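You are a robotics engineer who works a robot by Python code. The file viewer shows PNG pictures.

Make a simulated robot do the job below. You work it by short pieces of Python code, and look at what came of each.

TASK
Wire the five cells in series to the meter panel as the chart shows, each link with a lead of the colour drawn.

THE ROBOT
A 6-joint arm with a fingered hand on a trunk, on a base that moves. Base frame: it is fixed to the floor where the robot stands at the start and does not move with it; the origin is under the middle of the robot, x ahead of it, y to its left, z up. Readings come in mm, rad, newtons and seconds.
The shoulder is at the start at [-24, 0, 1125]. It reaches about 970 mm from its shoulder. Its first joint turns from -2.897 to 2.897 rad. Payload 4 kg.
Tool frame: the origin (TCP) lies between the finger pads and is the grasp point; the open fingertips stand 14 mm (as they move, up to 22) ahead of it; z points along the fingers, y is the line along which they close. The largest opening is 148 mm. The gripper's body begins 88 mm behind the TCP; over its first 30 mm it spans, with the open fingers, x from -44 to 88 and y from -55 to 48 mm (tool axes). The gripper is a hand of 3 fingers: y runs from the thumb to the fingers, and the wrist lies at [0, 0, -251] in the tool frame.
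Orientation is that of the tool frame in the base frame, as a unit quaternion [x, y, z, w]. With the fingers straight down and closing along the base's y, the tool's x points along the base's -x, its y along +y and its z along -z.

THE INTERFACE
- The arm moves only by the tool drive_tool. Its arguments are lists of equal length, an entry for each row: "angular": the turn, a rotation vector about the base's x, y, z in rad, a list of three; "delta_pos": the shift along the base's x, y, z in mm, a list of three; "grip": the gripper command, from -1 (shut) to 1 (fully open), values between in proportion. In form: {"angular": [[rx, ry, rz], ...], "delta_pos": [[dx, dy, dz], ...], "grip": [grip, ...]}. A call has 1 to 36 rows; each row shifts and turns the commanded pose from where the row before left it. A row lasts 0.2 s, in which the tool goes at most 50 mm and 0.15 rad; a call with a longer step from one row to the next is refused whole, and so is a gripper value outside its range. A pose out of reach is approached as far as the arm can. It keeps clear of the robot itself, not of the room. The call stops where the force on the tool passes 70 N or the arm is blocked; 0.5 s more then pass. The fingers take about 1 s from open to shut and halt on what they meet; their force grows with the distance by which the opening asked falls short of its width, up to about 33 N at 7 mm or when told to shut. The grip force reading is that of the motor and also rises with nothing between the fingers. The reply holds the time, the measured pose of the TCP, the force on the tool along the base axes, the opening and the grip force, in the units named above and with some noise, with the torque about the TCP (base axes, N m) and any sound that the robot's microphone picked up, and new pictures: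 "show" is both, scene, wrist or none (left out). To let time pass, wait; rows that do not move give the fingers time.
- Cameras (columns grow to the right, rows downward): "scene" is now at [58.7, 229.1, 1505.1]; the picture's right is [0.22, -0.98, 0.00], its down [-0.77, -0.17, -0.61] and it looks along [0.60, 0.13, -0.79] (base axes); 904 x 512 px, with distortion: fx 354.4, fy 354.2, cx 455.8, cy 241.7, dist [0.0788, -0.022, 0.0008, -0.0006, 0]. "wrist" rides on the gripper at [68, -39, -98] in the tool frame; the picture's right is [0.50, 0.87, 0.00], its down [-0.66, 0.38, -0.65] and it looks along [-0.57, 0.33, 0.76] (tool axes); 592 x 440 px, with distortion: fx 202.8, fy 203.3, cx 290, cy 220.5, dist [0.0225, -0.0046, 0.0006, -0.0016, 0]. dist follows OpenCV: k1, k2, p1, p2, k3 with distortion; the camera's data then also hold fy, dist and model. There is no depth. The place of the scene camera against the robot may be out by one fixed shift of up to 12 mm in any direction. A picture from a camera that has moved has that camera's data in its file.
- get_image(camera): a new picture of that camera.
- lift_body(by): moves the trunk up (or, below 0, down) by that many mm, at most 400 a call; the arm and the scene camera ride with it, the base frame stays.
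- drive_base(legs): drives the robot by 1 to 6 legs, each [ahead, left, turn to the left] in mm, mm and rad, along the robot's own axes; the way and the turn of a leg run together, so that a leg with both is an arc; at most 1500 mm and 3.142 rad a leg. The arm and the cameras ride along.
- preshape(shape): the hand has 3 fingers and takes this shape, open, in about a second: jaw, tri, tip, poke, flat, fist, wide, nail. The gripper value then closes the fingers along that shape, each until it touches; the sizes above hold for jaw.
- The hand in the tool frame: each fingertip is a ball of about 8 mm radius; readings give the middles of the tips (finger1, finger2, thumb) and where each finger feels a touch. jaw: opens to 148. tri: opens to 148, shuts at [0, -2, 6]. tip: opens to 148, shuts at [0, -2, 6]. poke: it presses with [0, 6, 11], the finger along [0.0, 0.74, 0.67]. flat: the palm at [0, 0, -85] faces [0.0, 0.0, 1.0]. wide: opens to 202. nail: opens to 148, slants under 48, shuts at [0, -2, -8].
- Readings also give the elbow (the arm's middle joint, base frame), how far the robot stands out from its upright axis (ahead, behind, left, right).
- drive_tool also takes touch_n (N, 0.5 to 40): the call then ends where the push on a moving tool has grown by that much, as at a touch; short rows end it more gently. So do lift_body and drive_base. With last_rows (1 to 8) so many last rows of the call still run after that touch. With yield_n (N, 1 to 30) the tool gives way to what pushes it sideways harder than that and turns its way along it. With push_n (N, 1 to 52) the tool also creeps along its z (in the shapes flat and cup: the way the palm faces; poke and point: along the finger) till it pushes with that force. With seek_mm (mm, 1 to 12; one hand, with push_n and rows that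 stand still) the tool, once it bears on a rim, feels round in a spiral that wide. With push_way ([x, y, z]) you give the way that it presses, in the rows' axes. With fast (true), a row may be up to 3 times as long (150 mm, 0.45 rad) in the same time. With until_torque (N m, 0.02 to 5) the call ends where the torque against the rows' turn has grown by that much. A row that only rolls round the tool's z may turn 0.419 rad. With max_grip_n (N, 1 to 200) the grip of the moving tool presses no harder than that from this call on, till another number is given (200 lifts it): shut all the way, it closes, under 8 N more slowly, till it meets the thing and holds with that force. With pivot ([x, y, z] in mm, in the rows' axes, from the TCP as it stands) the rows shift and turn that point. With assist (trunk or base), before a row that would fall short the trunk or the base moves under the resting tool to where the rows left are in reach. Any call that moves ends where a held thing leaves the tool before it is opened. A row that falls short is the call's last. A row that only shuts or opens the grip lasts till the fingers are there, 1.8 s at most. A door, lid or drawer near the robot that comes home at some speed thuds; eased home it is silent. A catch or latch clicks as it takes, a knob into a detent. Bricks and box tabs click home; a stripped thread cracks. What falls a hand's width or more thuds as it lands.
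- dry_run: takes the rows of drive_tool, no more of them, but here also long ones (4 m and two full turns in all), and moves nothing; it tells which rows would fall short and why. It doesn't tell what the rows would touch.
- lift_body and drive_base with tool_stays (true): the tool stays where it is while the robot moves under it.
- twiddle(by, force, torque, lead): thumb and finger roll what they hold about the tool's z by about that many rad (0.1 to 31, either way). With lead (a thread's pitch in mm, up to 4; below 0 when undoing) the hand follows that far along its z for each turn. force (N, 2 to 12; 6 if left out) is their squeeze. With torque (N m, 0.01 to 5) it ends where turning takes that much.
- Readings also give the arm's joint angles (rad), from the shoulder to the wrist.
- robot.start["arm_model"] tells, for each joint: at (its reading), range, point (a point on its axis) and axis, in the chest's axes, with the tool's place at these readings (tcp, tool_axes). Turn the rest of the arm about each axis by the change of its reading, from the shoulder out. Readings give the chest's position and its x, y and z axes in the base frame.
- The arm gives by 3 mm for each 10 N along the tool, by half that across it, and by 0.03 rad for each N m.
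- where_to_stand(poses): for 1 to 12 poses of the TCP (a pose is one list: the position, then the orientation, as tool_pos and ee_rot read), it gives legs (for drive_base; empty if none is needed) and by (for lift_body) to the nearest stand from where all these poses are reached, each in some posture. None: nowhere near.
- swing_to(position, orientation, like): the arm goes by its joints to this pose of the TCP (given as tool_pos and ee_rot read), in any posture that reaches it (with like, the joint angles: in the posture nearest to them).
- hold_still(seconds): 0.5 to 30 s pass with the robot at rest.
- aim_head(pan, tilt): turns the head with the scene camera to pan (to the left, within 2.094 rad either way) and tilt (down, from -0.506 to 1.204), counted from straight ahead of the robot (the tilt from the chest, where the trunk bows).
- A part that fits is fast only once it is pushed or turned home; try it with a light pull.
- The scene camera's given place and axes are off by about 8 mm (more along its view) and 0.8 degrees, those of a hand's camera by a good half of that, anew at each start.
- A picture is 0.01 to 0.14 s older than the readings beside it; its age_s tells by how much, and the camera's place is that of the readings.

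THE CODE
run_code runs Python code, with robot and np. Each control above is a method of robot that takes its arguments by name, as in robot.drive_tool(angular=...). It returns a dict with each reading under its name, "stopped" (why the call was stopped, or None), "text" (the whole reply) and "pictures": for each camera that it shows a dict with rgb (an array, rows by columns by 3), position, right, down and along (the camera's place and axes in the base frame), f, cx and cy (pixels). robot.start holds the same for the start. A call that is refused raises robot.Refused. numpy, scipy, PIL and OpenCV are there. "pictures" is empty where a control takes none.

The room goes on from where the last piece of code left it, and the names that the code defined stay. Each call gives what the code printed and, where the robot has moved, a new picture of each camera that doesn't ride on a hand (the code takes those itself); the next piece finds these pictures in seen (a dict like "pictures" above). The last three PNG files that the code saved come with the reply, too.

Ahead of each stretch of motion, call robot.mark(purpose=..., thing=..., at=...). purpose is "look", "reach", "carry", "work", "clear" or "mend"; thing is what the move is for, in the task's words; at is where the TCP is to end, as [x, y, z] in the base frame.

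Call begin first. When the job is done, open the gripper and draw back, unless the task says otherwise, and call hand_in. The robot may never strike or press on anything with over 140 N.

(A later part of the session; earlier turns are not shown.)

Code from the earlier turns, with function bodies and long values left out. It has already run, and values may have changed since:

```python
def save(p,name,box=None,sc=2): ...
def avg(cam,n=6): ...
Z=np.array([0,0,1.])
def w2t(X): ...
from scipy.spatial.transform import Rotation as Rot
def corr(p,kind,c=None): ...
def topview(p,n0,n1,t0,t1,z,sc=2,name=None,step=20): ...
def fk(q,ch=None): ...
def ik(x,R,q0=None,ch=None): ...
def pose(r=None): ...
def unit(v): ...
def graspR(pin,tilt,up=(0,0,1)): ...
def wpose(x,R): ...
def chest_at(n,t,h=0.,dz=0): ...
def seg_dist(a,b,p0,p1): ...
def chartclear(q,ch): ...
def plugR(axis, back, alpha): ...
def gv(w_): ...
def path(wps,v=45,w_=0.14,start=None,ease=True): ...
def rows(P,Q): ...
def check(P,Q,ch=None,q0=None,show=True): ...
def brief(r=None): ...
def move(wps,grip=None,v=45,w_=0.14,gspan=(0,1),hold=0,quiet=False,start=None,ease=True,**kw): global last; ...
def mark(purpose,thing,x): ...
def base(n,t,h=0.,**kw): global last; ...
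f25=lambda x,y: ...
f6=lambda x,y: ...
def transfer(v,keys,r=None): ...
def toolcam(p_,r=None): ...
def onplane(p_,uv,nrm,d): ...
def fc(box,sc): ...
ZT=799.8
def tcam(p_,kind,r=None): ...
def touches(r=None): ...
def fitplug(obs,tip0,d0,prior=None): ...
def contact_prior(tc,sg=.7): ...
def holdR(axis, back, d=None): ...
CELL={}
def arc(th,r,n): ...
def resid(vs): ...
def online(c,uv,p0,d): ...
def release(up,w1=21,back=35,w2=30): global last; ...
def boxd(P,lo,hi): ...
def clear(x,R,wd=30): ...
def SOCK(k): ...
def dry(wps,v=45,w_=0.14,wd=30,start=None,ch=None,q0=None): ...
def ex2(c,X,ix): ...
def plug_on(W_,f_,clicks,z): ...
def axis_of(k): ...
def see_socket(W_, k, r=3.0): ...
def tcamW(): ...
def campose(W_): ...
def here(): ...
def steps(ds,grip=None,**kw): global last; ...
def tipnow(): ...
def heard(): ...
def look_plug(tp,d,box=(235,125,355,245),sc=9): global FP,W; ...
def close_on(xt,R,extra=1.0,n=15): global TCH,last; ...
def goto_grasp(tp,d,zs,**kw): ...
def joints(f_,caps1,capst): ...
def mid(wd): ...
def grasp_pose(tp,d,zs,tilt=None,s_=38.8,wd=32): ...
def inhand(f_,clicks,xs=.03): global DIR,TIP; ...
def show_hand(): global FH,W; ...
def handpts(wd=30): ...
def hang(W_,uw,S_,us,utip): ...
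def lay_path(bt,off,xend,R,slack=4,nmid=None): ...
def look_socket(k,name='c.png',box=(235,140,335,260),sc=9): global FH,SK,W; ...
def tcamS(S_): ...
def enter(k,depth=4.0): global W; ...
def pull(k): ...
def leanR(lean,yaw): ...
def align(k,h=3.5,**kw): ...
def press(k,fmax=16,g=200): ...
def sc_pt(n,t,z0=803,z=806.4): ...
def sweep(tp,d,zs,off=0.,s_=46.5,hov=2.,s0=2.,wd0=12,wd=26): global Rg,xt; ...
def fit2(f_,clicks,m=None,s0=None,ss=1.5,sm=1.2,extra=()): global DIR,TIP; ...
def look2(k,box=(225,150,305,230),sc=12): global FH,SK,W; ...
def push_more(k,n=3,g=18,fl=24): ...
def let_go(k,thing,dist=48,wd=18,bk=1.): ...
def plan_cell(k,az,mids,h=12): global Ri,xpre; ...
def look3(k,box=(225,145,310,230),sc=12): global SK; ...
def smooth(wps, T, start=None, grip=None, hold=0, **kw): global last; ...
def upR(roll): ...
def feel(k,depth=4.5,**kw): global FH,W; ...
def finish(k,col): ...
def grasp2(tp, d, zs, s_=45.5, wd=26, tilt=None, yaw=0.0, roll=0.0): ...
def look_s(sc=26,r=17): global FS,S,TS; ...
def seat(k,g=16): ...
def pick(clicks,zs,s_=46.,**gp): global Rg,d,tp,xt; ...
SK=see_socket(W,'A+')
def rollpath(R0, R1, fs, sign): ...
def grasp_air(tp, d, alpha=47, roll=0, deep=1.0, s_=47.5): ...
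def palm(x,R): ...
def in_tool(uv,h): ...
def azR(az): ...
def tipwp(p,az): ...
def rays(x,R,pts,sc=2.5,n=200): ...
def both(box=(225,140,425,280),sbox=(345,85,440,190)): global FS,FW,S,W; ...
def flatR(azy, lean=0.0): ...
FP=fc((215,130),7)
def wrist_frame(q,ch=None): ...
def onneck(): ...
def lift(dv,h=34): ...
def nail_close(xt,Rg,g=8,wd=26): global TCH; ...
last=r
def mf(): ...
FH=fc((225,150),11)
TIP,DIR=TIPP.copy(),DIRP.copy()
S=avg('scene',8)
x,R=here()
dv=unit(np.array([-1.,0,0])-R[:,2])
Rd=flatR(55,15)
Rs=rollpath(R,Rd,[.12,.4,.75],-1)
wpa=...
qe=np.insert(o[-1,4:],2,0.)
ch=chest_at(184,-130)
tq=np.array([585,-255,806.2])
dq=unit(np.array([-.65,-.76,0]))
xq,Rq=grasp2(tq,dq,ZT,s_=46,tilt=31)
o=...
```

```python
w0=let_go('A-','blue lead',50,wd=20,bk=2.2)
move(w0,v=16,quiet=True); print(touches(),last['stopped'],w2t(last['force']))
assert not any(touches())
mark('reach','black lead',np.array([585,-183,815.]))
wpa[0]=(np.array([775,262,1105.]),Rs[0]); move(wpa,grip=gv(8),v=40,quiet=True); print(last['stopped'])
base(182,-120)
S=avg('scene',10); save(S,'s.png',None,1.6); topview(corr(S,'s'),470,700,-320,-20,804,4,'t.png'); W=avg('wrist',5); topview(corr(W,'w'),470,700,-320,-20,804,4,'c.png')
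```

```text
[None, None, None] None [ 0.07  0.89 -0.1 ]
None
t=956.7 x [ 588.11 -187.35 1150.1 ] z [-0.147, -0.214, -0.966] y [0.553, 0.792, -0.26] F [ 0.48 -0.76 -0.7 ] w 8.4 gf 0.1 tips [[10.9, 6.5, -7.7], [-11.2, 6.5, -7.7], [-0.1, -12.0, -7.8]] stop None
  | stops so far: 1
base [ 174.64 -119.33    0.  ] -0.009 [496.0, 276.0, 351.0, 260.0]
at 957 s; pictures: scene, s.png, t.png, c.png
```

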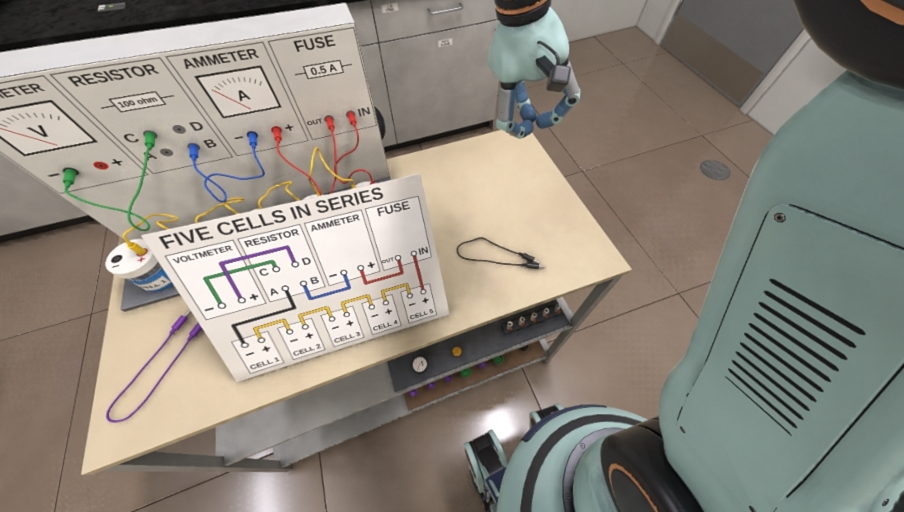

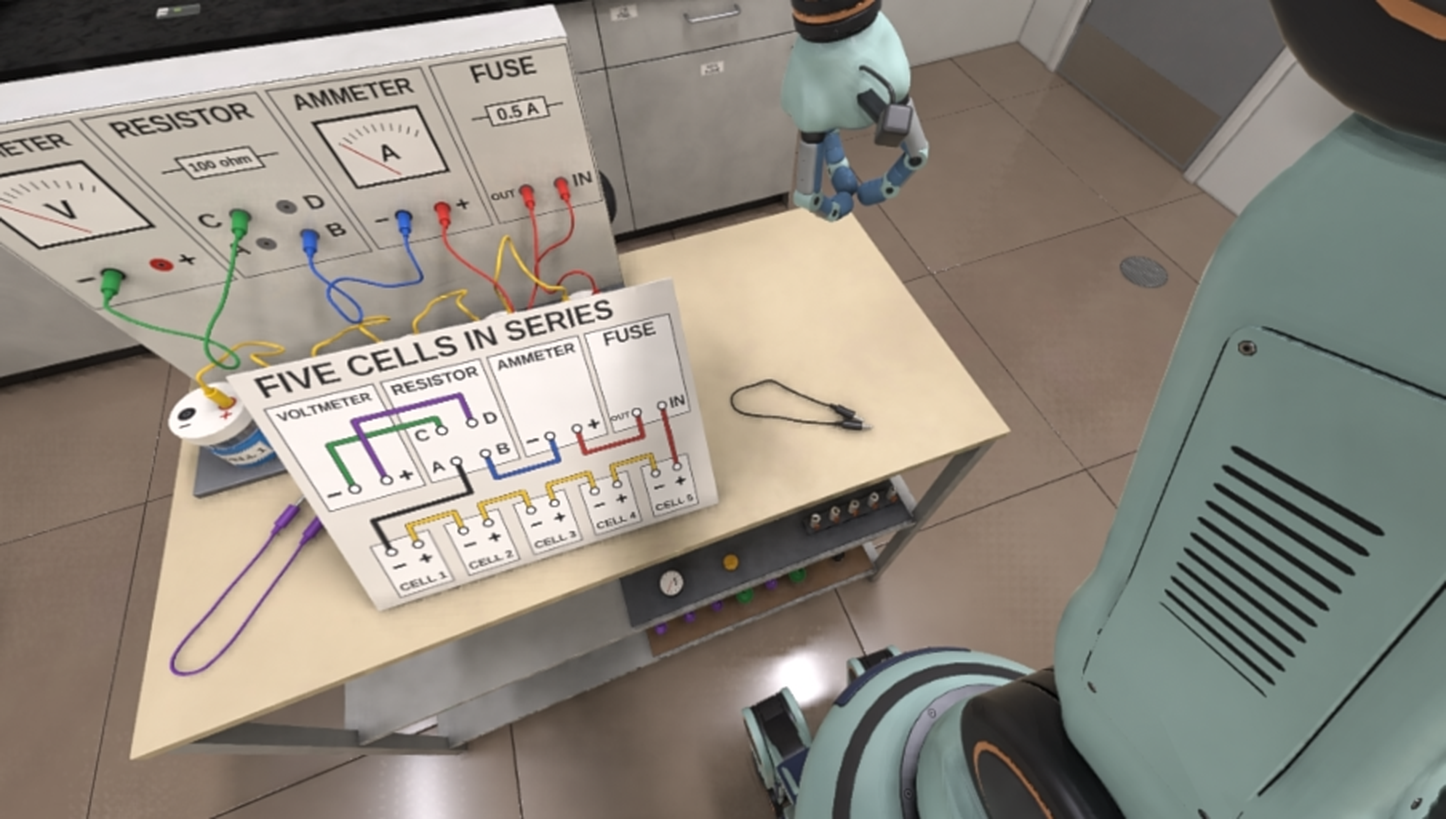

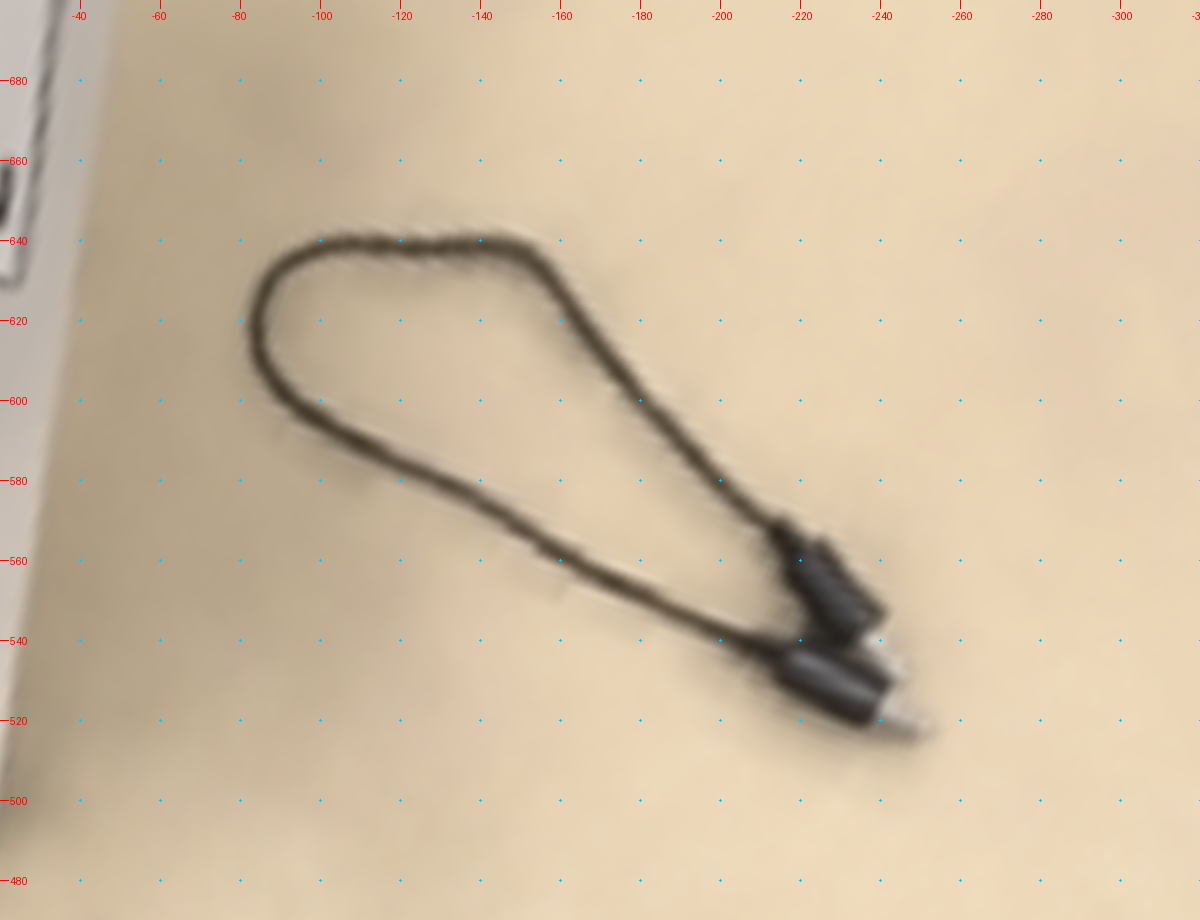

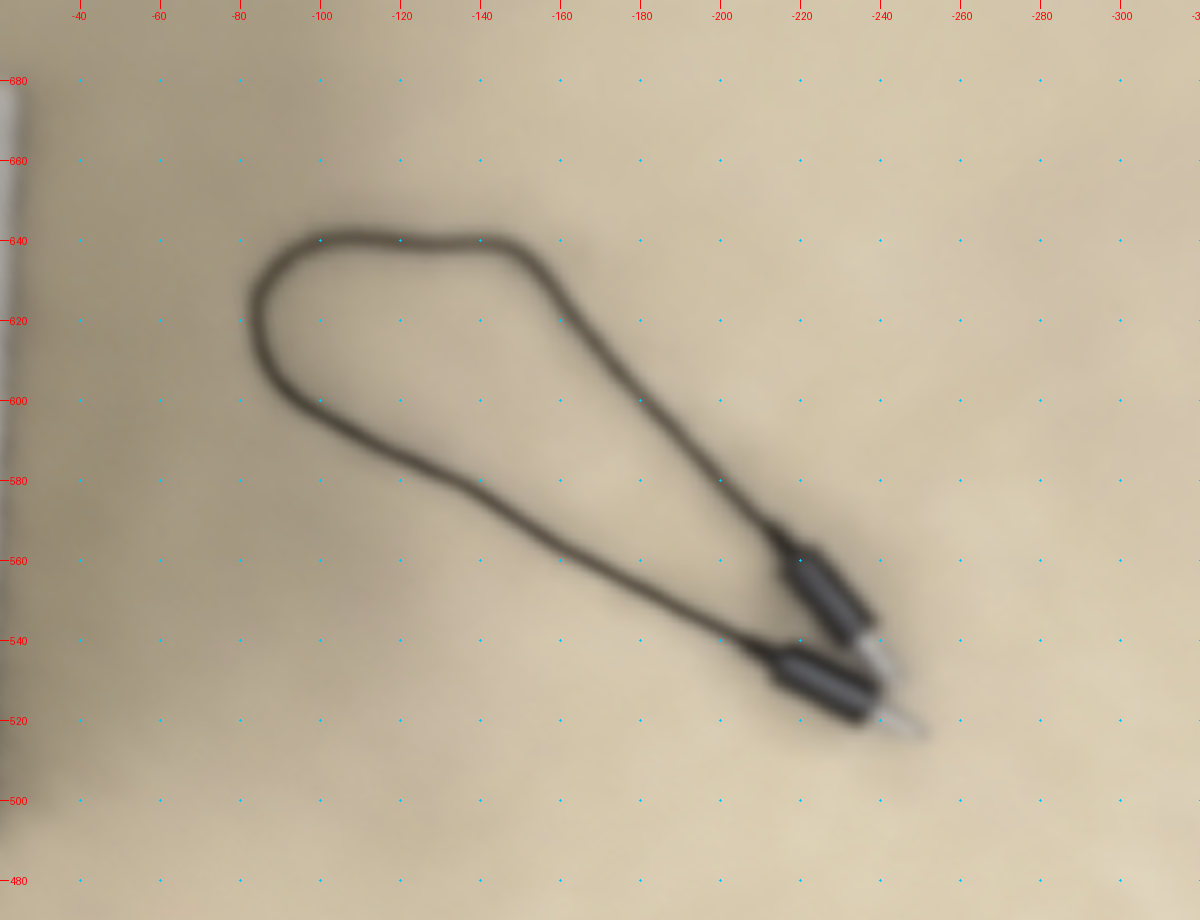

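```python
x,R=here(); Rd=flatR(50,14); x1=np.array([570,-182,802.6]); x2=np.array([536,-165,802.4]); mark('work','black lead',x2)
wp=[(x1+[0,0,60],Rd),(x1+[0,0,12],Rd)]; o=dry(wp+[(x1,Rd),(x2,Rd)],v=40,wd=4)
move(wp,grip=gv(2),v=40,start=(x,R),hold=1,max_grip_n=3)
W=avg('wrist',4); topview(corr(W,'w'),500,640,-270,-120,802,7,'c.png',10); print(here()[0])
```

```text
rows 11 ikerr 0.0 maxdq 0.10 chart fore/hand 122 121 q min [-0.01, 0.14, 1.66, -0.42, 0.48, -0.93] max [0.03, 0.67, 2.07, -0.22, 1.36, -0.48] end [-0.01, 0.65, 2.07, -0.42, 0.48, -0.48]
{'panel': (266, 20, 6), 'chart': (72, 20, 11), 'table': (2, 0, 10), 'lids': (221, 17, 9), 'plugs': (227, 20, 10)}
every row is in reach
t=959.2 x [ 569.1  -179.93  814.1 ] z [-0.156, -0.184, -0.971] y [0.622, 0.745, -0.241] F [-1.06 -0.41  0.2 ] w 0.2 gf 3.4 tips [[6.5, 3.7, -7.0], [-5.9, 4.1, -7.3], [0.4, -6.7, -6.5]] stop None
  | joints allow a turn about the tool's z of: [3.491, -2.443]
  | stops so far: 1
[ 569.67 -180.63  813.61]
at 959 s; pictures: scene, c.png
```

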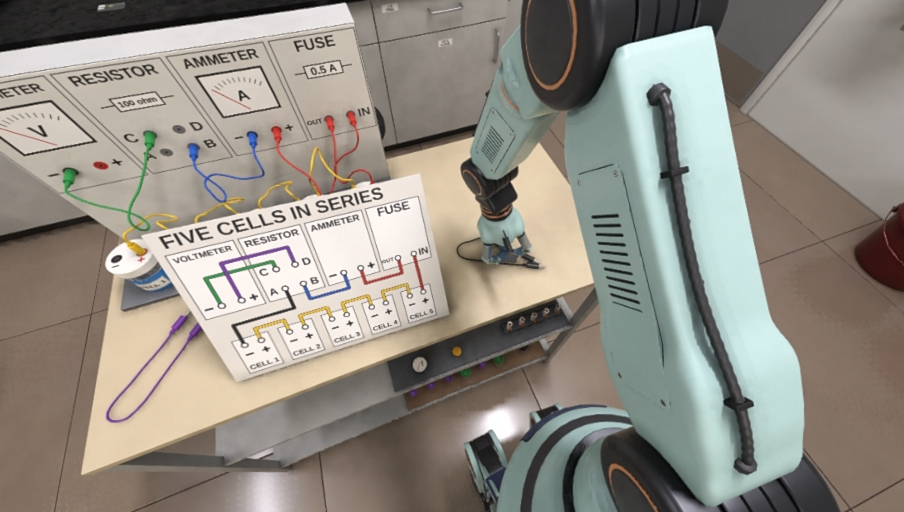

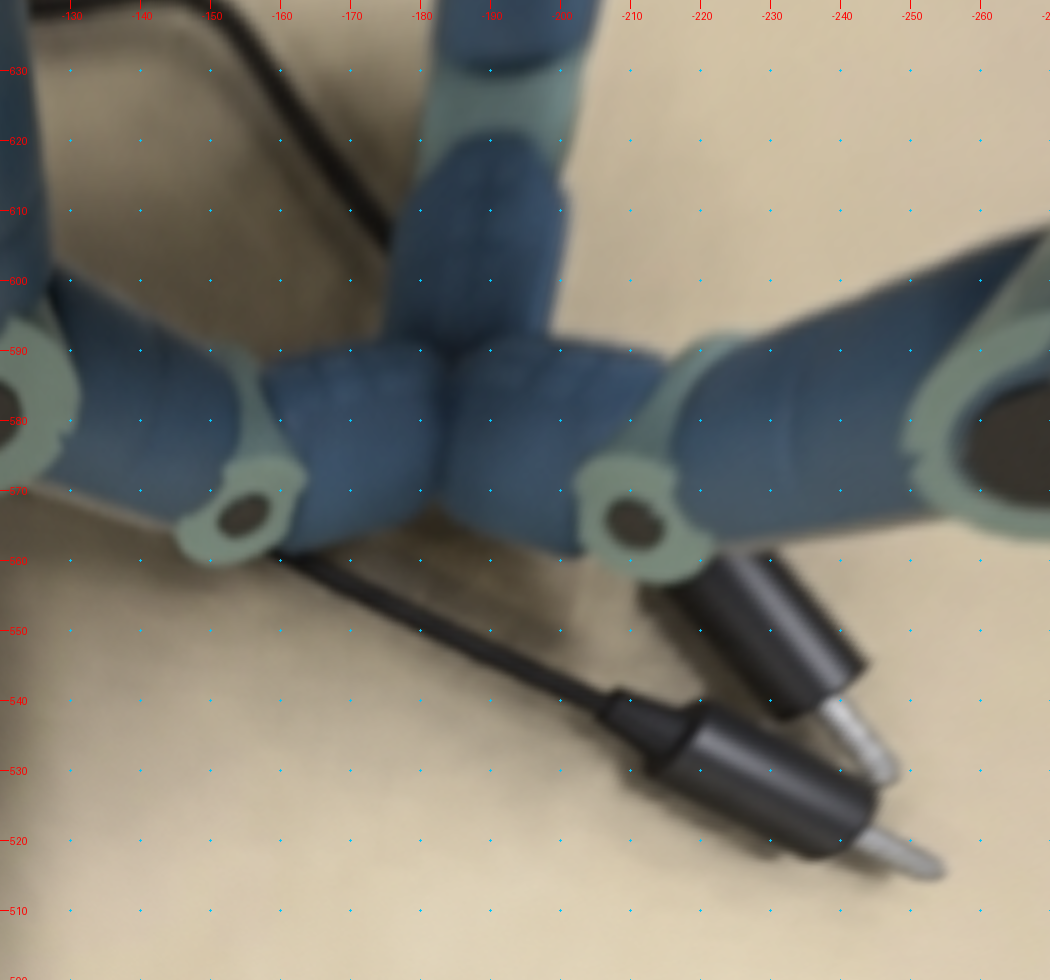

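```python
steps([[-1,0,-5],[0,0,-3],[0,0,-2],[0,0,-1.5],[0,0,-1.5]],touch_n=2.5); print(here()[0],touches(),w2t(last['force']))
e=np.array([-36,16,0.]); steps([e*.1+[0,0,.5*bool(last['stopped'])]]+[e*.18]*5,touch_n=6); print(here()[0],touches(),w2t(last['force']),last['stopped'])
W=avg('wrist',4); topview(corr(W,'w'),480,640,-290,-120,803,6,'c.png',10); S=avg('scene',8); topview(corr(S,'s'),470,700,-320,-20,804,4,'t.png')
```

```text
[ 568.23 -181.01  804.09] [None, None, None] [-0.86 -1.23  1.8 ]
[ 532.75 -164.98  804.23] [None, None, None] [-0.07  0.86 -0.5 ] None
at 963 s; pictures: scene, c.png, t.png
```

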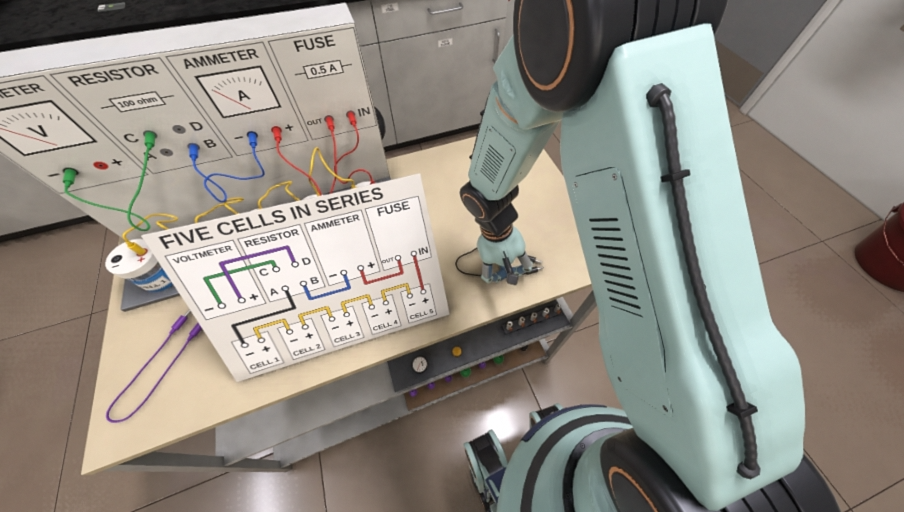

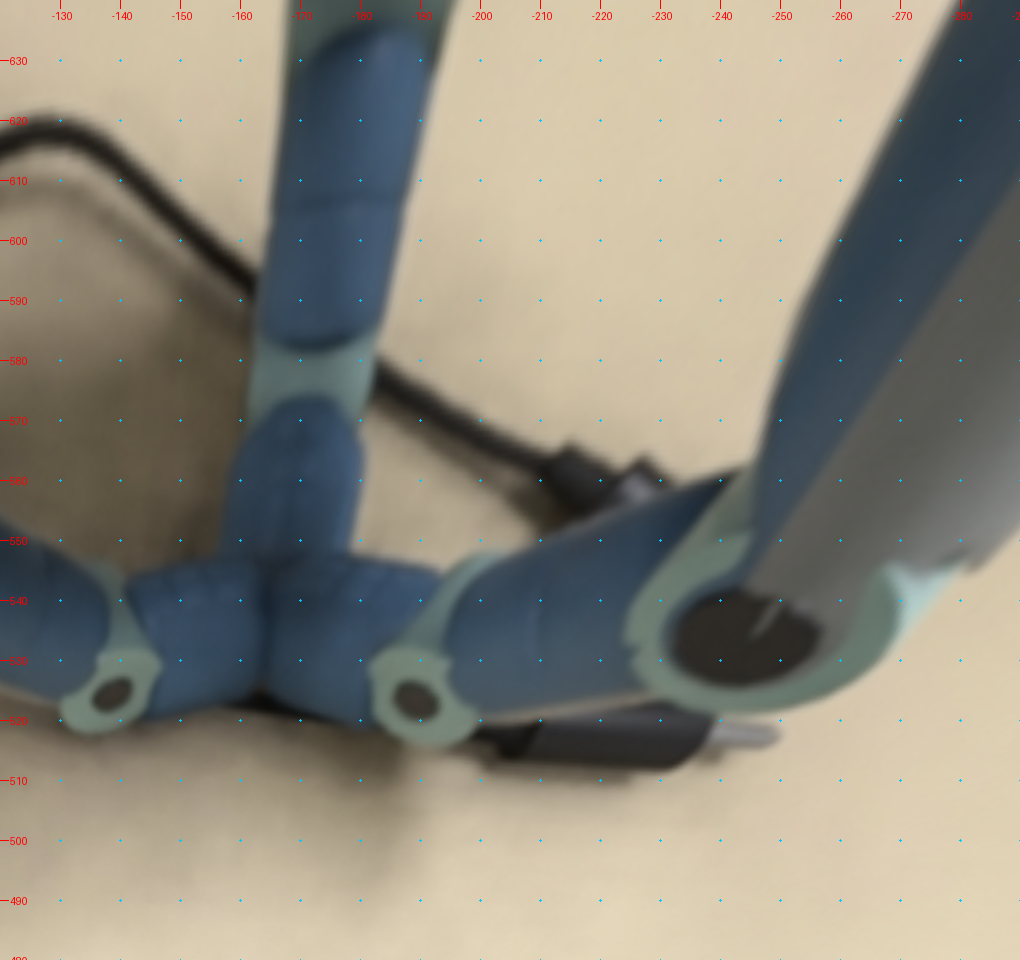

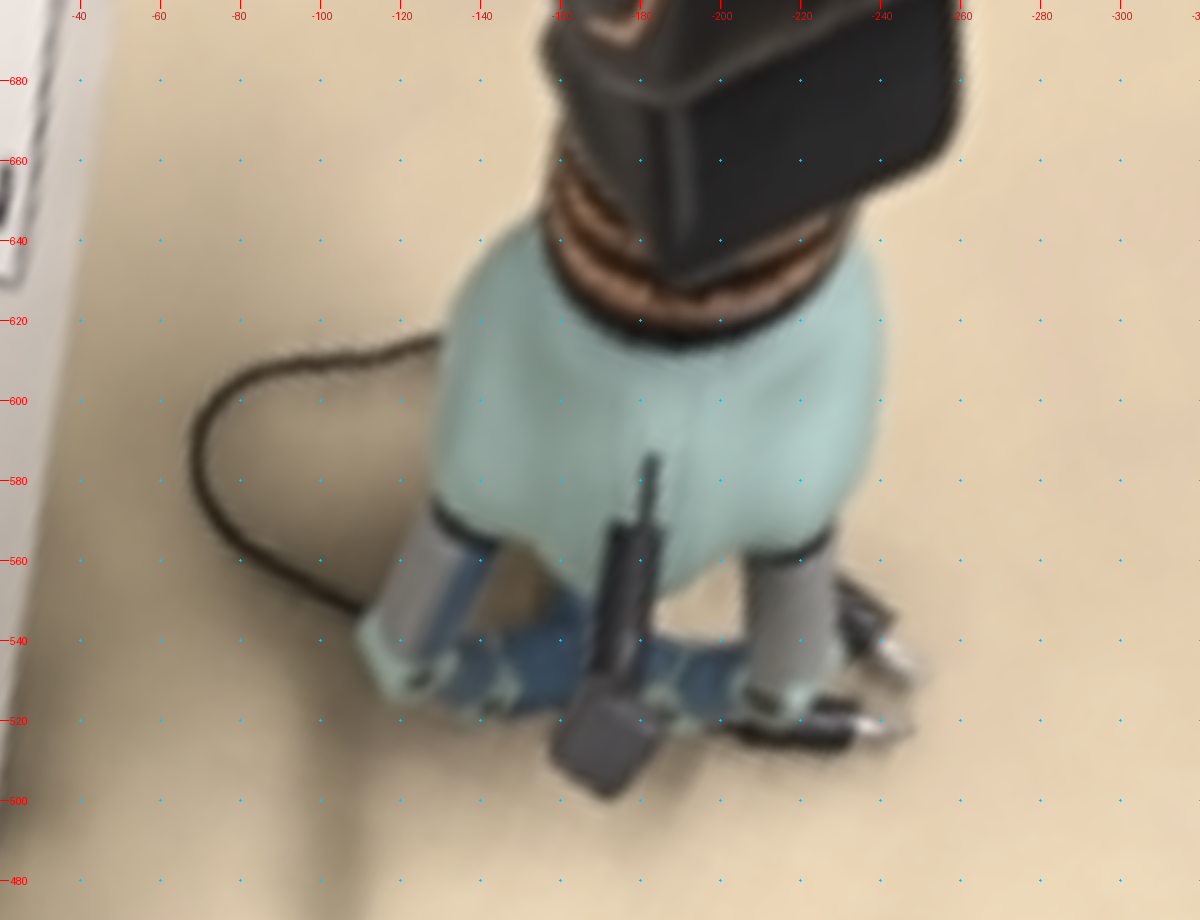

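```python
x,R=here(); d=unit(np.array([-.6,-.79,0])); tp=np.array([531,-251.5,806.2]); xt,Rg=grasp2(tp,d,ZT,s_=46,wd=24,tilt=31); mark('reach','black lead',xt)
wp=[(x+[2,-1,16],R),(x*.45+xt*.55+[0,0,22],Rg),(xt+[0,0,12],Rg)]; o=dry(wp+[(xt,Rg)],v=14,wd=24)
move(wp,grip=gv(24),gspan=(.2,.9),v=14,start=(x,R),hold=1)
look_plug(tp,d,(215,115,375,275),7); topview(corr(W,'w'),480,640,-290,-120,803,6,'t.png',10)
```

```text
rows 9 ikerr 0.0 maxdq 0.14 chart fore/hand 83 83 q min [-0.05, 0.61, 1.87, -0.6, 0.48, -0.51] max [0.0, 0.78, 2.09, -0.4, 0.84, -0.39] end [0.0, 0.78, 1.87, -0.6, 0.81, -0.41]
{'panel': (240, 20, 5), 'chart': (36, 20, 5), 'table': (0, 0, 9), 'lids': (191, 20, 5), 'plugs': (186, 20, 5)}
every row is in reach
t=964.9 x [ 550.49 -226.3   816.1 ] z [-0.315, -0.408, -0.857] y [0.523, 0.679, -0.515] F [-0.56  1.39 -0.1 ] w 23.0 gf 0.1 tips [[17.3, 9.4, -7.8], [-16.4, 10.4, -8.3], [-1.1, -19.9, -8.4]] stop None
  | joints allow a turn about the tool's z of: [3.316, -2.443]
  | stops so far: 1
pred {'tip': [319.0, 457.0], 'front': [438.0, 562.0], 'back': [650.0, 747.0], 'rel': [732.0, 819.0]}
at 965 s; pictures: scene, c.png, t.png
```

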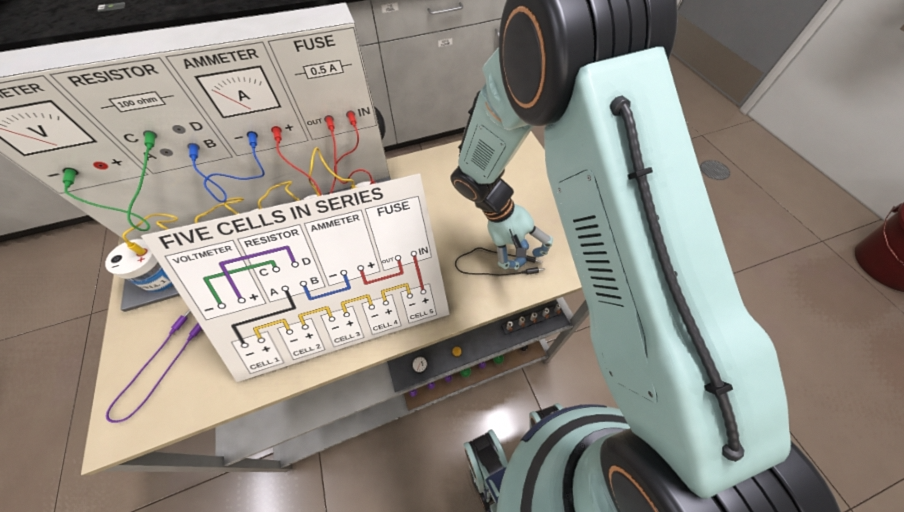

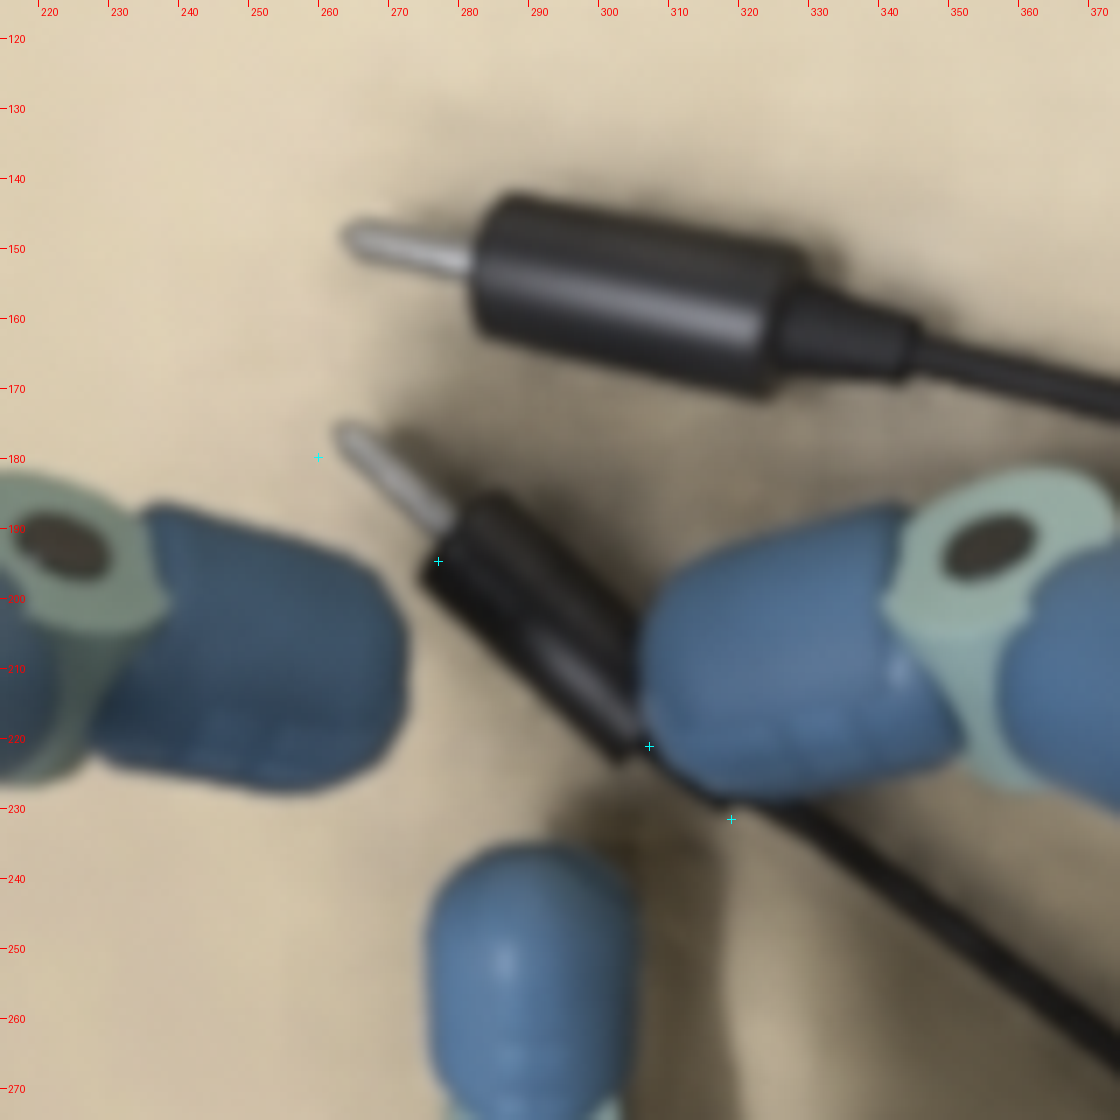

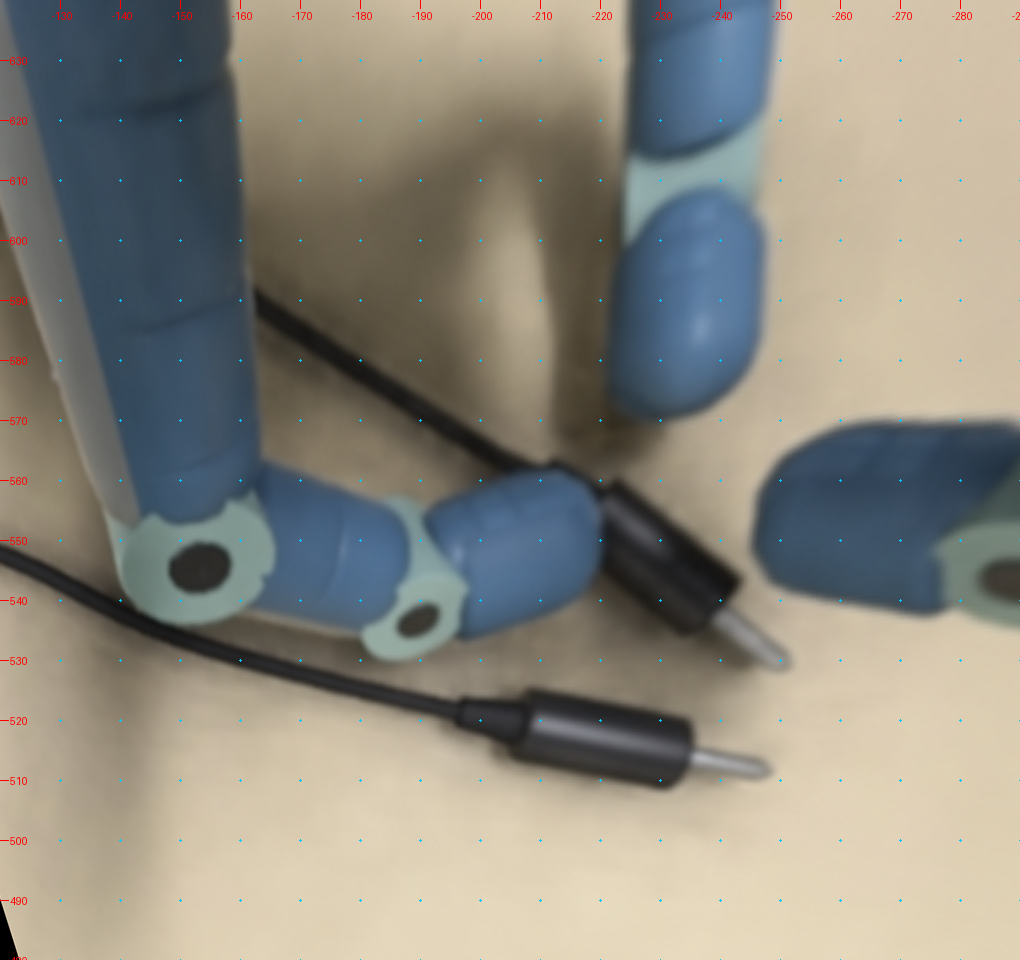

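```python
tp,d=plug_on(W,FP,{'tip':(338,427),'front':(457,533),'back':(664,716)},ZT)
xt,R2=grasp2(tp,d,ZT,s_=46,wd=24,tilt=31); x,R=here(); ang=np.degrees(Rot.from_matrix(R2@R.T).magnitude()); print(xt-x,ang)
if ang>2.5: Rg=R2; move([(xt+[0,0,6],Rg)],v=5,w_=.08,start=(x,R),quiet=True,ease=False)
if nail_close(xt,Rg,wd=24):
    mark('carry','black lead',here()[0]+[3,2,34]); lift((3,2))
else: show_hand()
```

```text
plug tip [ 527.81 -249.25  806.2 ] dir [-0.61 -0.79 -0.  ] scale 0.97
[ -2.15   2.53 -10.19] 0.3668510756602825
down [ 0.96  0.86 -0.05] [-0.31  0.07  3.8 ] [[17.6, 14.8, -0.6], [-17.9, 14.2, -1.4], None]
closed [[10.7, 4.4, -10.4], [-11.3, 5.4, -10.9], [-0.3, -14.1, -10.7]] [[28.7, 21.1, -8.1], [-29.9, 21.3, -8.3], [-0.3, -8.9, -3.8]] 4.9 [-1.01 -0.32  7.9 ]
more 10 [[10.7, 4.4, -10.4], [-11.3, 5.4, -10.9], [-0.6, -13.0, -11.3]] [[5.9, 1.2, -3.5], [-6.9, 0.8, -3.2], [-0.1, -9.1, -5.4]] 5.4 [-0.3   1.24  8.2 ]
t=971.8 x [ 553.13 -217.5   836.5 ] z [-0.311, -0.411, -0.857] y [0.523, 0.679, -0.515] F [ 0.45 -0.04 -0.7 ] w 7.9 gf 6.5 tips [[9.1, 5.1, -9.2], [-9.9, 6.0, -9.0], [-0.4, -8.4, -11.0]] stop None
  | touch: [[3.8, 4.7, -4.2], [-2.9, 4.8, -3.3], [-0.1, -4.7, -2.8]]
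  | joints allow a turn about the tool's z of: [3.316, -2.443]
  | stops so far: 1
at 972 s; pictures: scene, c.png
```

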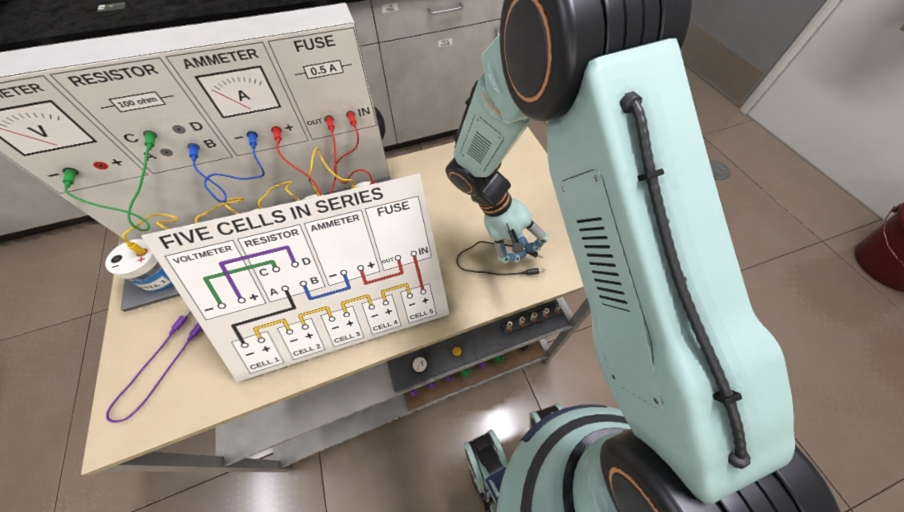

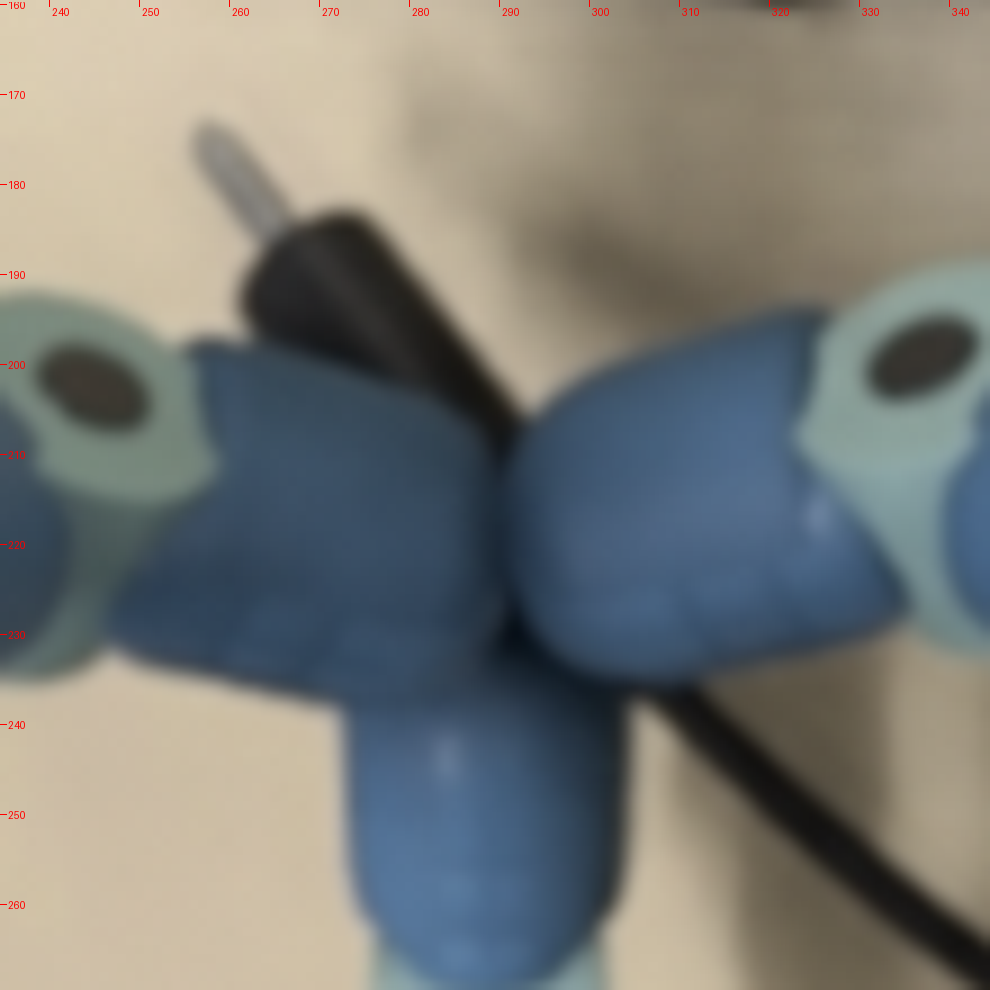

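```python
fit2(FH,{'tip':(203,128),'front':(305,265)},s0=47.3,ss=.8); x,R=here()
def pitchR(az,p):
    a=np.radians(az); h=np.array([np.cos(a),np.sin(a),0]); p=np.radians(p); return holdR(h*np.cos(p)-Z*np.sin(p),h*np.sin(p)+Z*np.cos(p))
for az in (55,65,75,90):
    Ri=azR(az); xs=CELL['1-']-[0,0,15.5]-Ri@TIP; print(az,xs,clear(xs,Ri,5),clear(xs,Ri,22)['plugs'])
Rc=pitchR(70,15); Rs=rollpath(R,Rc,[.08,.35,.7],1)
wpA=[(np.array([562,-210,930.]),Rs[0]),(np.array([590,-205,1090.]),Rs[1]),(np.array([660,-190,1250.]),Rs[2]),(np.array([740,-130,1345.]),Rc),(np.array([765,-60,1365.]),Rc)]
o=dry(wpA,v=40,wd=6); print(np.round(o[::4,[0,1,2,4,5,6,7,8,9]],2))
qe=np.insert(o[-1,4:],2,0.); Ri=azR(70)
wpB=[(np.array([680,598,1325.]),Rc),(np.array([615,604,1240.]),Rc),(np.array([606,604,1172.]),Rc),(np.array([610,603,1155.]),Rc),(np.array([665,585,1120.]),pitchR(70,30)),(np.array([730,555,1050.]),pitchR(70,60)),(np.array([768,535,985.]),pitchR(70,85)),(CELL['1-']+[0,0,9]-Ri@TIP,Ri)]
o=dry(wpB,v=40,wd=6,start=(np.array([772,590,1365.]),Rc),ch=chest_at(186,530),q0=qe); print(np.round(o[::2,[0,1,2,4,5,6,7,8,9]],2))
```

```text
tip [ -1.44 -25.08  32.8 ] dir [-0.028, -0.63, 0.776] alpha 39.1 res [-0.1  0.2  0.2 -0.4 -0.  -0.3 -0.1 -0.1 -0.1] sd [0.7  0.38 1.07]
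s 47.2
55 [776.05 531.78 925.8 ] {'panel': (-30, 15), 'chart': (206, 6), 'table': (110, 11), 'lids': (15, 11), 'plugs': (10, 4)} (10, 4)
65 [775.9  531.93 925.8 ] {'panel': (-14, 15), 'chart': (199, 7), 'table': (110, 11), 'lids': (15, 11), 'plugs': (19, 4)} (19, 4)
75 [775.73 532.05 925.8 ] {'panel': (8, 15), 'chart': (191, 7), 'table': (110, 11), 'lids': (16, 11), 'plugs': (26, 0)} (24, 0)
90 [775.44 532.18 925.8 ] {'panel': (40, 15), 'chart': (180, 7), 'table': (110, 11), 'lids': (16, 11), 'plugs': (29, 0)} (28, 0)
roll 162 tilt 66
rows 26 ikerr 0.0 maxdq 0.16 chart fore/hand 99 99 q min [-0.02, 0.21, 0.44, -0.57, 0.86, -0.43] max [0.32, 0.71, 1.9, 0.67, 1.8, 2.03] end [0.15, 0.57, 0.44, 0.65, 1.8, 2.03]
{'panel': (227, 1, 26), 'chart': (53, 20, 0), 'table': (33, 0, 0), 'lids': (202, 20, 0), 'plugs': (196, 20, 0)}
every row is in reach
[[  0.     0.    99.    -0.02   0.71   1.88  -0.57   0.86  -0.43]
 [  0.     0.07 179.     0.03   0.42   1.88  -0.35   1.02  -0.36]
 [  0.     0.08 300.     0.12   0.24   1.77  -0.12   1.18  -0.11]
 [  0.     0.1  402.     0.22   0.21   1.52   0.09   1.41   0.23]
 [  0.     0.12 482.     0.29   0.24   1.27   0.29   1.57   0.69]
 [  0.     0.15 510.     0.32   0.37   0.94   0.51   1.75   1.26]
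 [  0.     0.13 493.     0.25   0.49   0.65   0.67   1.76   1.88]]
rows 19 ikerr 0.0 maxdq 0.33 chart fore/hand 300 208 q min [-0.22, -0.06, 0.45, -0.59, 1.05, 1.45] max [0.18, 1.0, 1.94, 0.73, 1.8, 2.32] end [-0.22, 1.0, 0.87, -0.59, 1.57, 2.32]
{'panel': (-3, 15, 19), 'chart': (160, 2, 12), 'table': (134, 11, 19), 'lids': (37, 11, 19), 'plugs': (24, 2, 19)}
[[  0.     0.02 448.     0.16   0.56   0.45   0.65   1.8    2.03]
 [  0.     0.33 490.     0.16   0.27   1.     0.64   1.6    1.87]
 [  0.     0.2  459.     0.17   0.05   1.43   0.64   1.43   1.73]
 [  0.     0.14 406.     0.18  -0.06   1.75   0.67   1.27   1.6 ]
 [  0.     0.09 338.     0.18  -0.03   1.94   0.73   1.1    1.45]
 [  0.     0.17 317.     0.08   0.14   1.76   0.47   1.05   1.66]
 [  0.     0.16 317.    -0.02   0.31   1.56   0.14   1.1    1.92]
 [  0.     0.13 323.    -0.1    0.49   1.37  -0.14   1.22   2.12]
 [  0.     0.11 325.    -0.17   0.69   1.15  -0.37   1.38   2.25]
 [  0.     0.13 306.    -0.22   0.94   0.91  -0.56   1.55   2.31]]
at 972 s; pictures: scene
```

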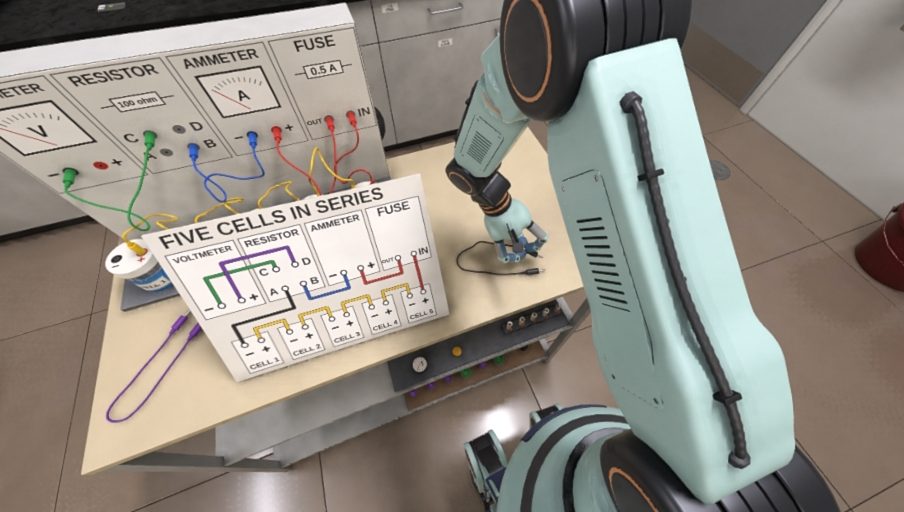

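```python
Rc=pitchR(55,0); Rs=rollpath(R,Rc,[.08,.35,.7],1)
wpA=[(np.array([562,-210,930.]),Rs[0]),(np.array([590,-205,1090.]),Rs[1]),(np.array([660,-190,1250.]),Rs[2]),(np.array([745,-135,1345.]),Rc),(np.array([775,-70,1362.]),Rc)]
o=dry(wpA,v=40,wd=6); print(np.round(o[::4,[0,1,2,4,5,6,7,8,9]],2))
assert o[:,0].max()<1 and o[:,4+5].max()<2.8
mark('carry','black lead',CELL['1-']+[0,0,50]); smooth(wpA,7.,start=(x,R),hold=1); print(touches())
S=avg('scene',1); save(S,'s.png',(250,0,610,300),3.4); W=avg('wrist',1); save(W,'w.png',None,2)
```

```text
roll 179 tilt 82
rows 28 ikerr 0.0 maxdq 0.13 chart fore/hand 99 99 q min [-0.02, 0.13, 1.1, -0.57, 0.86, -0.43] max [0.42, 0.71, 1.92, 0.91, 1.49, 1.92] end [0.23, 0.28, 1.1, 0.87, 1.33, 1.92]
{'panel': (224, 0, 28), 'chart': (53, 20, 0), 'table': (33, 0, 0), 'lids': (202, 20, 0), 'plugs': (196, 20, 0)}
every row is in reach
[[  0.     0.    99.    -0.02   0.71   1.88  -0.57   0.86  -0.43]
 [  0.     0.08 185.     0.04   0.4    1.9   -0.34   0.97  -0.34]
 [  0.     0.07 301.     0.15   0.21   1.84  -0.09   1.07  -0.12]
 [  0.     0.08 396.     0.26   0.14   1.69   0.15   1.23   0.17]
 [  0.     0.11 470.     0.35   0.14   1.51   0.4    1.37   0.56]
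 [  0.     0.12 514.     0.41   0.18   1.34   0.62   1.45   1.03]
 [  0.     0.13 523.     0.41   0.24   1.22   0.85   1.46   1.55]
 [  0.     0.03 500.     0.23   0.28   1.1    0.87   1.33   1.92]]
Traceback (most recent call last):
  File "code382", line 6, in <module>
    mark('carry','black lead',CELL['1-']+[0,0,50]); smooth(wpA,7.,start=(x,R),hold=1); print(touches())
                                                    ~~~~~~^^^^^^^^^^^^^^^^^^^^^^^^^^^
  File "code169", line 8, in smooth
    dp,an=rows(P2,Q2); assert max(np.linalg.norm(dp,axis=1))<50 and max(np.linalg.norm(an,axis=1))<.15,(max(np.linalg.norm(dp,axis=1)),max(np.linalg.norm(an,axis=1)))
                              ^^^^^^^^^^^^^^^^^^^^^^^^^^^^^^^^^^^^^^^^^^^^^^^^^^^^^^^^^^^^^^^^^^^^^^^^
AssertionError: (np.float64(29.670892544951315), np.float64(0.19589847391783424))
at 972 s; pictures: scene
```

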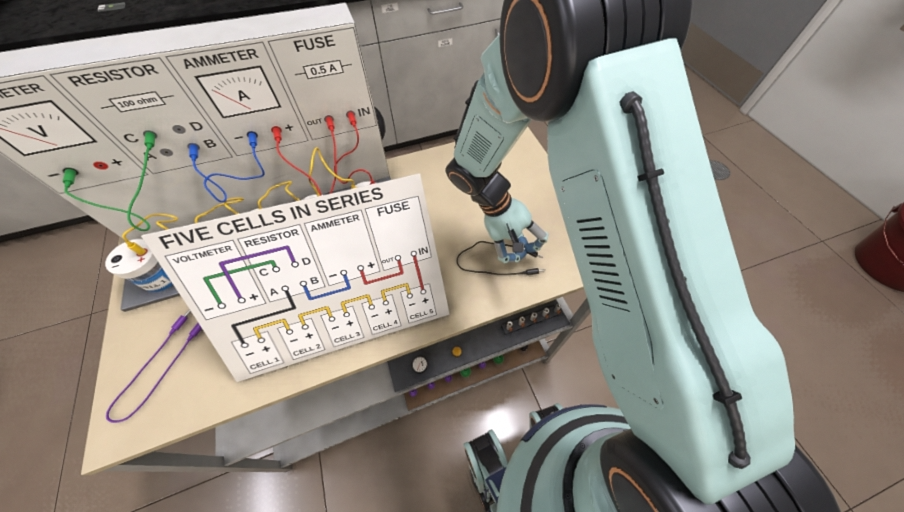

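```python
Rs=rollpath(R,Rc,[.1,.38,.68,.92],1)
wpA=[(np.array([562,-210,930.]),Rs[0]),(np.array([590,-205,1090.]),Rs[1]),(np.array([660,-190,1250.]),Rs[2]),(np.array([745,-130,1345.]),Rs[3]),(np.array([775,-70,1362.]),Rc)]
o=dry(wpA,v=24,w_=.115,wd=6)
move(wpA,v=24,w_=.115,start=(x,R)); print(touches())
S=avg('scene',1); save(S,'s.png',(250,0,610,300),3.4); W=avg('wrist',1); save(W,'w.png',None,2)
```

```text
roll 179 tilt 82
rows 33 ikerr 0.0 maxdq 0.12 chart fore/hand 99 99 q min [-0.02, 0.12, 1.09, -0.57, 0.86, -0.43] max [0.38, 0.71, 1.93, 0.87, 1.49, 1.92] end [0.23, 0.28, 1.1, 0.87, 1.33, 1.92]
{'panel': (224, 0, 33), 'chart': (53, 20, 0), 'table': (33, 0, 0), 'lids': (202, 20, 0), 'plugs': (196, 20, 0)}
every row is in reach
t=979.1 x [ 775.22  -68.73 1364.6 ] z [0.448, 0.638, -0.626] y [-0.393, -0.489, -0.779] F [-1.18 -0.22 -0.8 ] w 3.3 gf 9.0 tips [[9.3, 3.7, -7.9], [-8.7, 3.9, -8.2], [-0.4, -6.9, -10.7]] stop None
  | touch: [[3.0, 3.0, -2.9], [-2.7, 4.0, -3.4], [0.3, -0.8, -5.0]]
  | joints allow a turn about the tool's z of: [1.047, -4.887]
  | stops so far: 1
[[3.0, 3.0, -2.9], [-2.7, 4.0, -3.4], [0.3, -0.8, -5.0]]
at 980 s; pictures: scene, s.png, w.png
```

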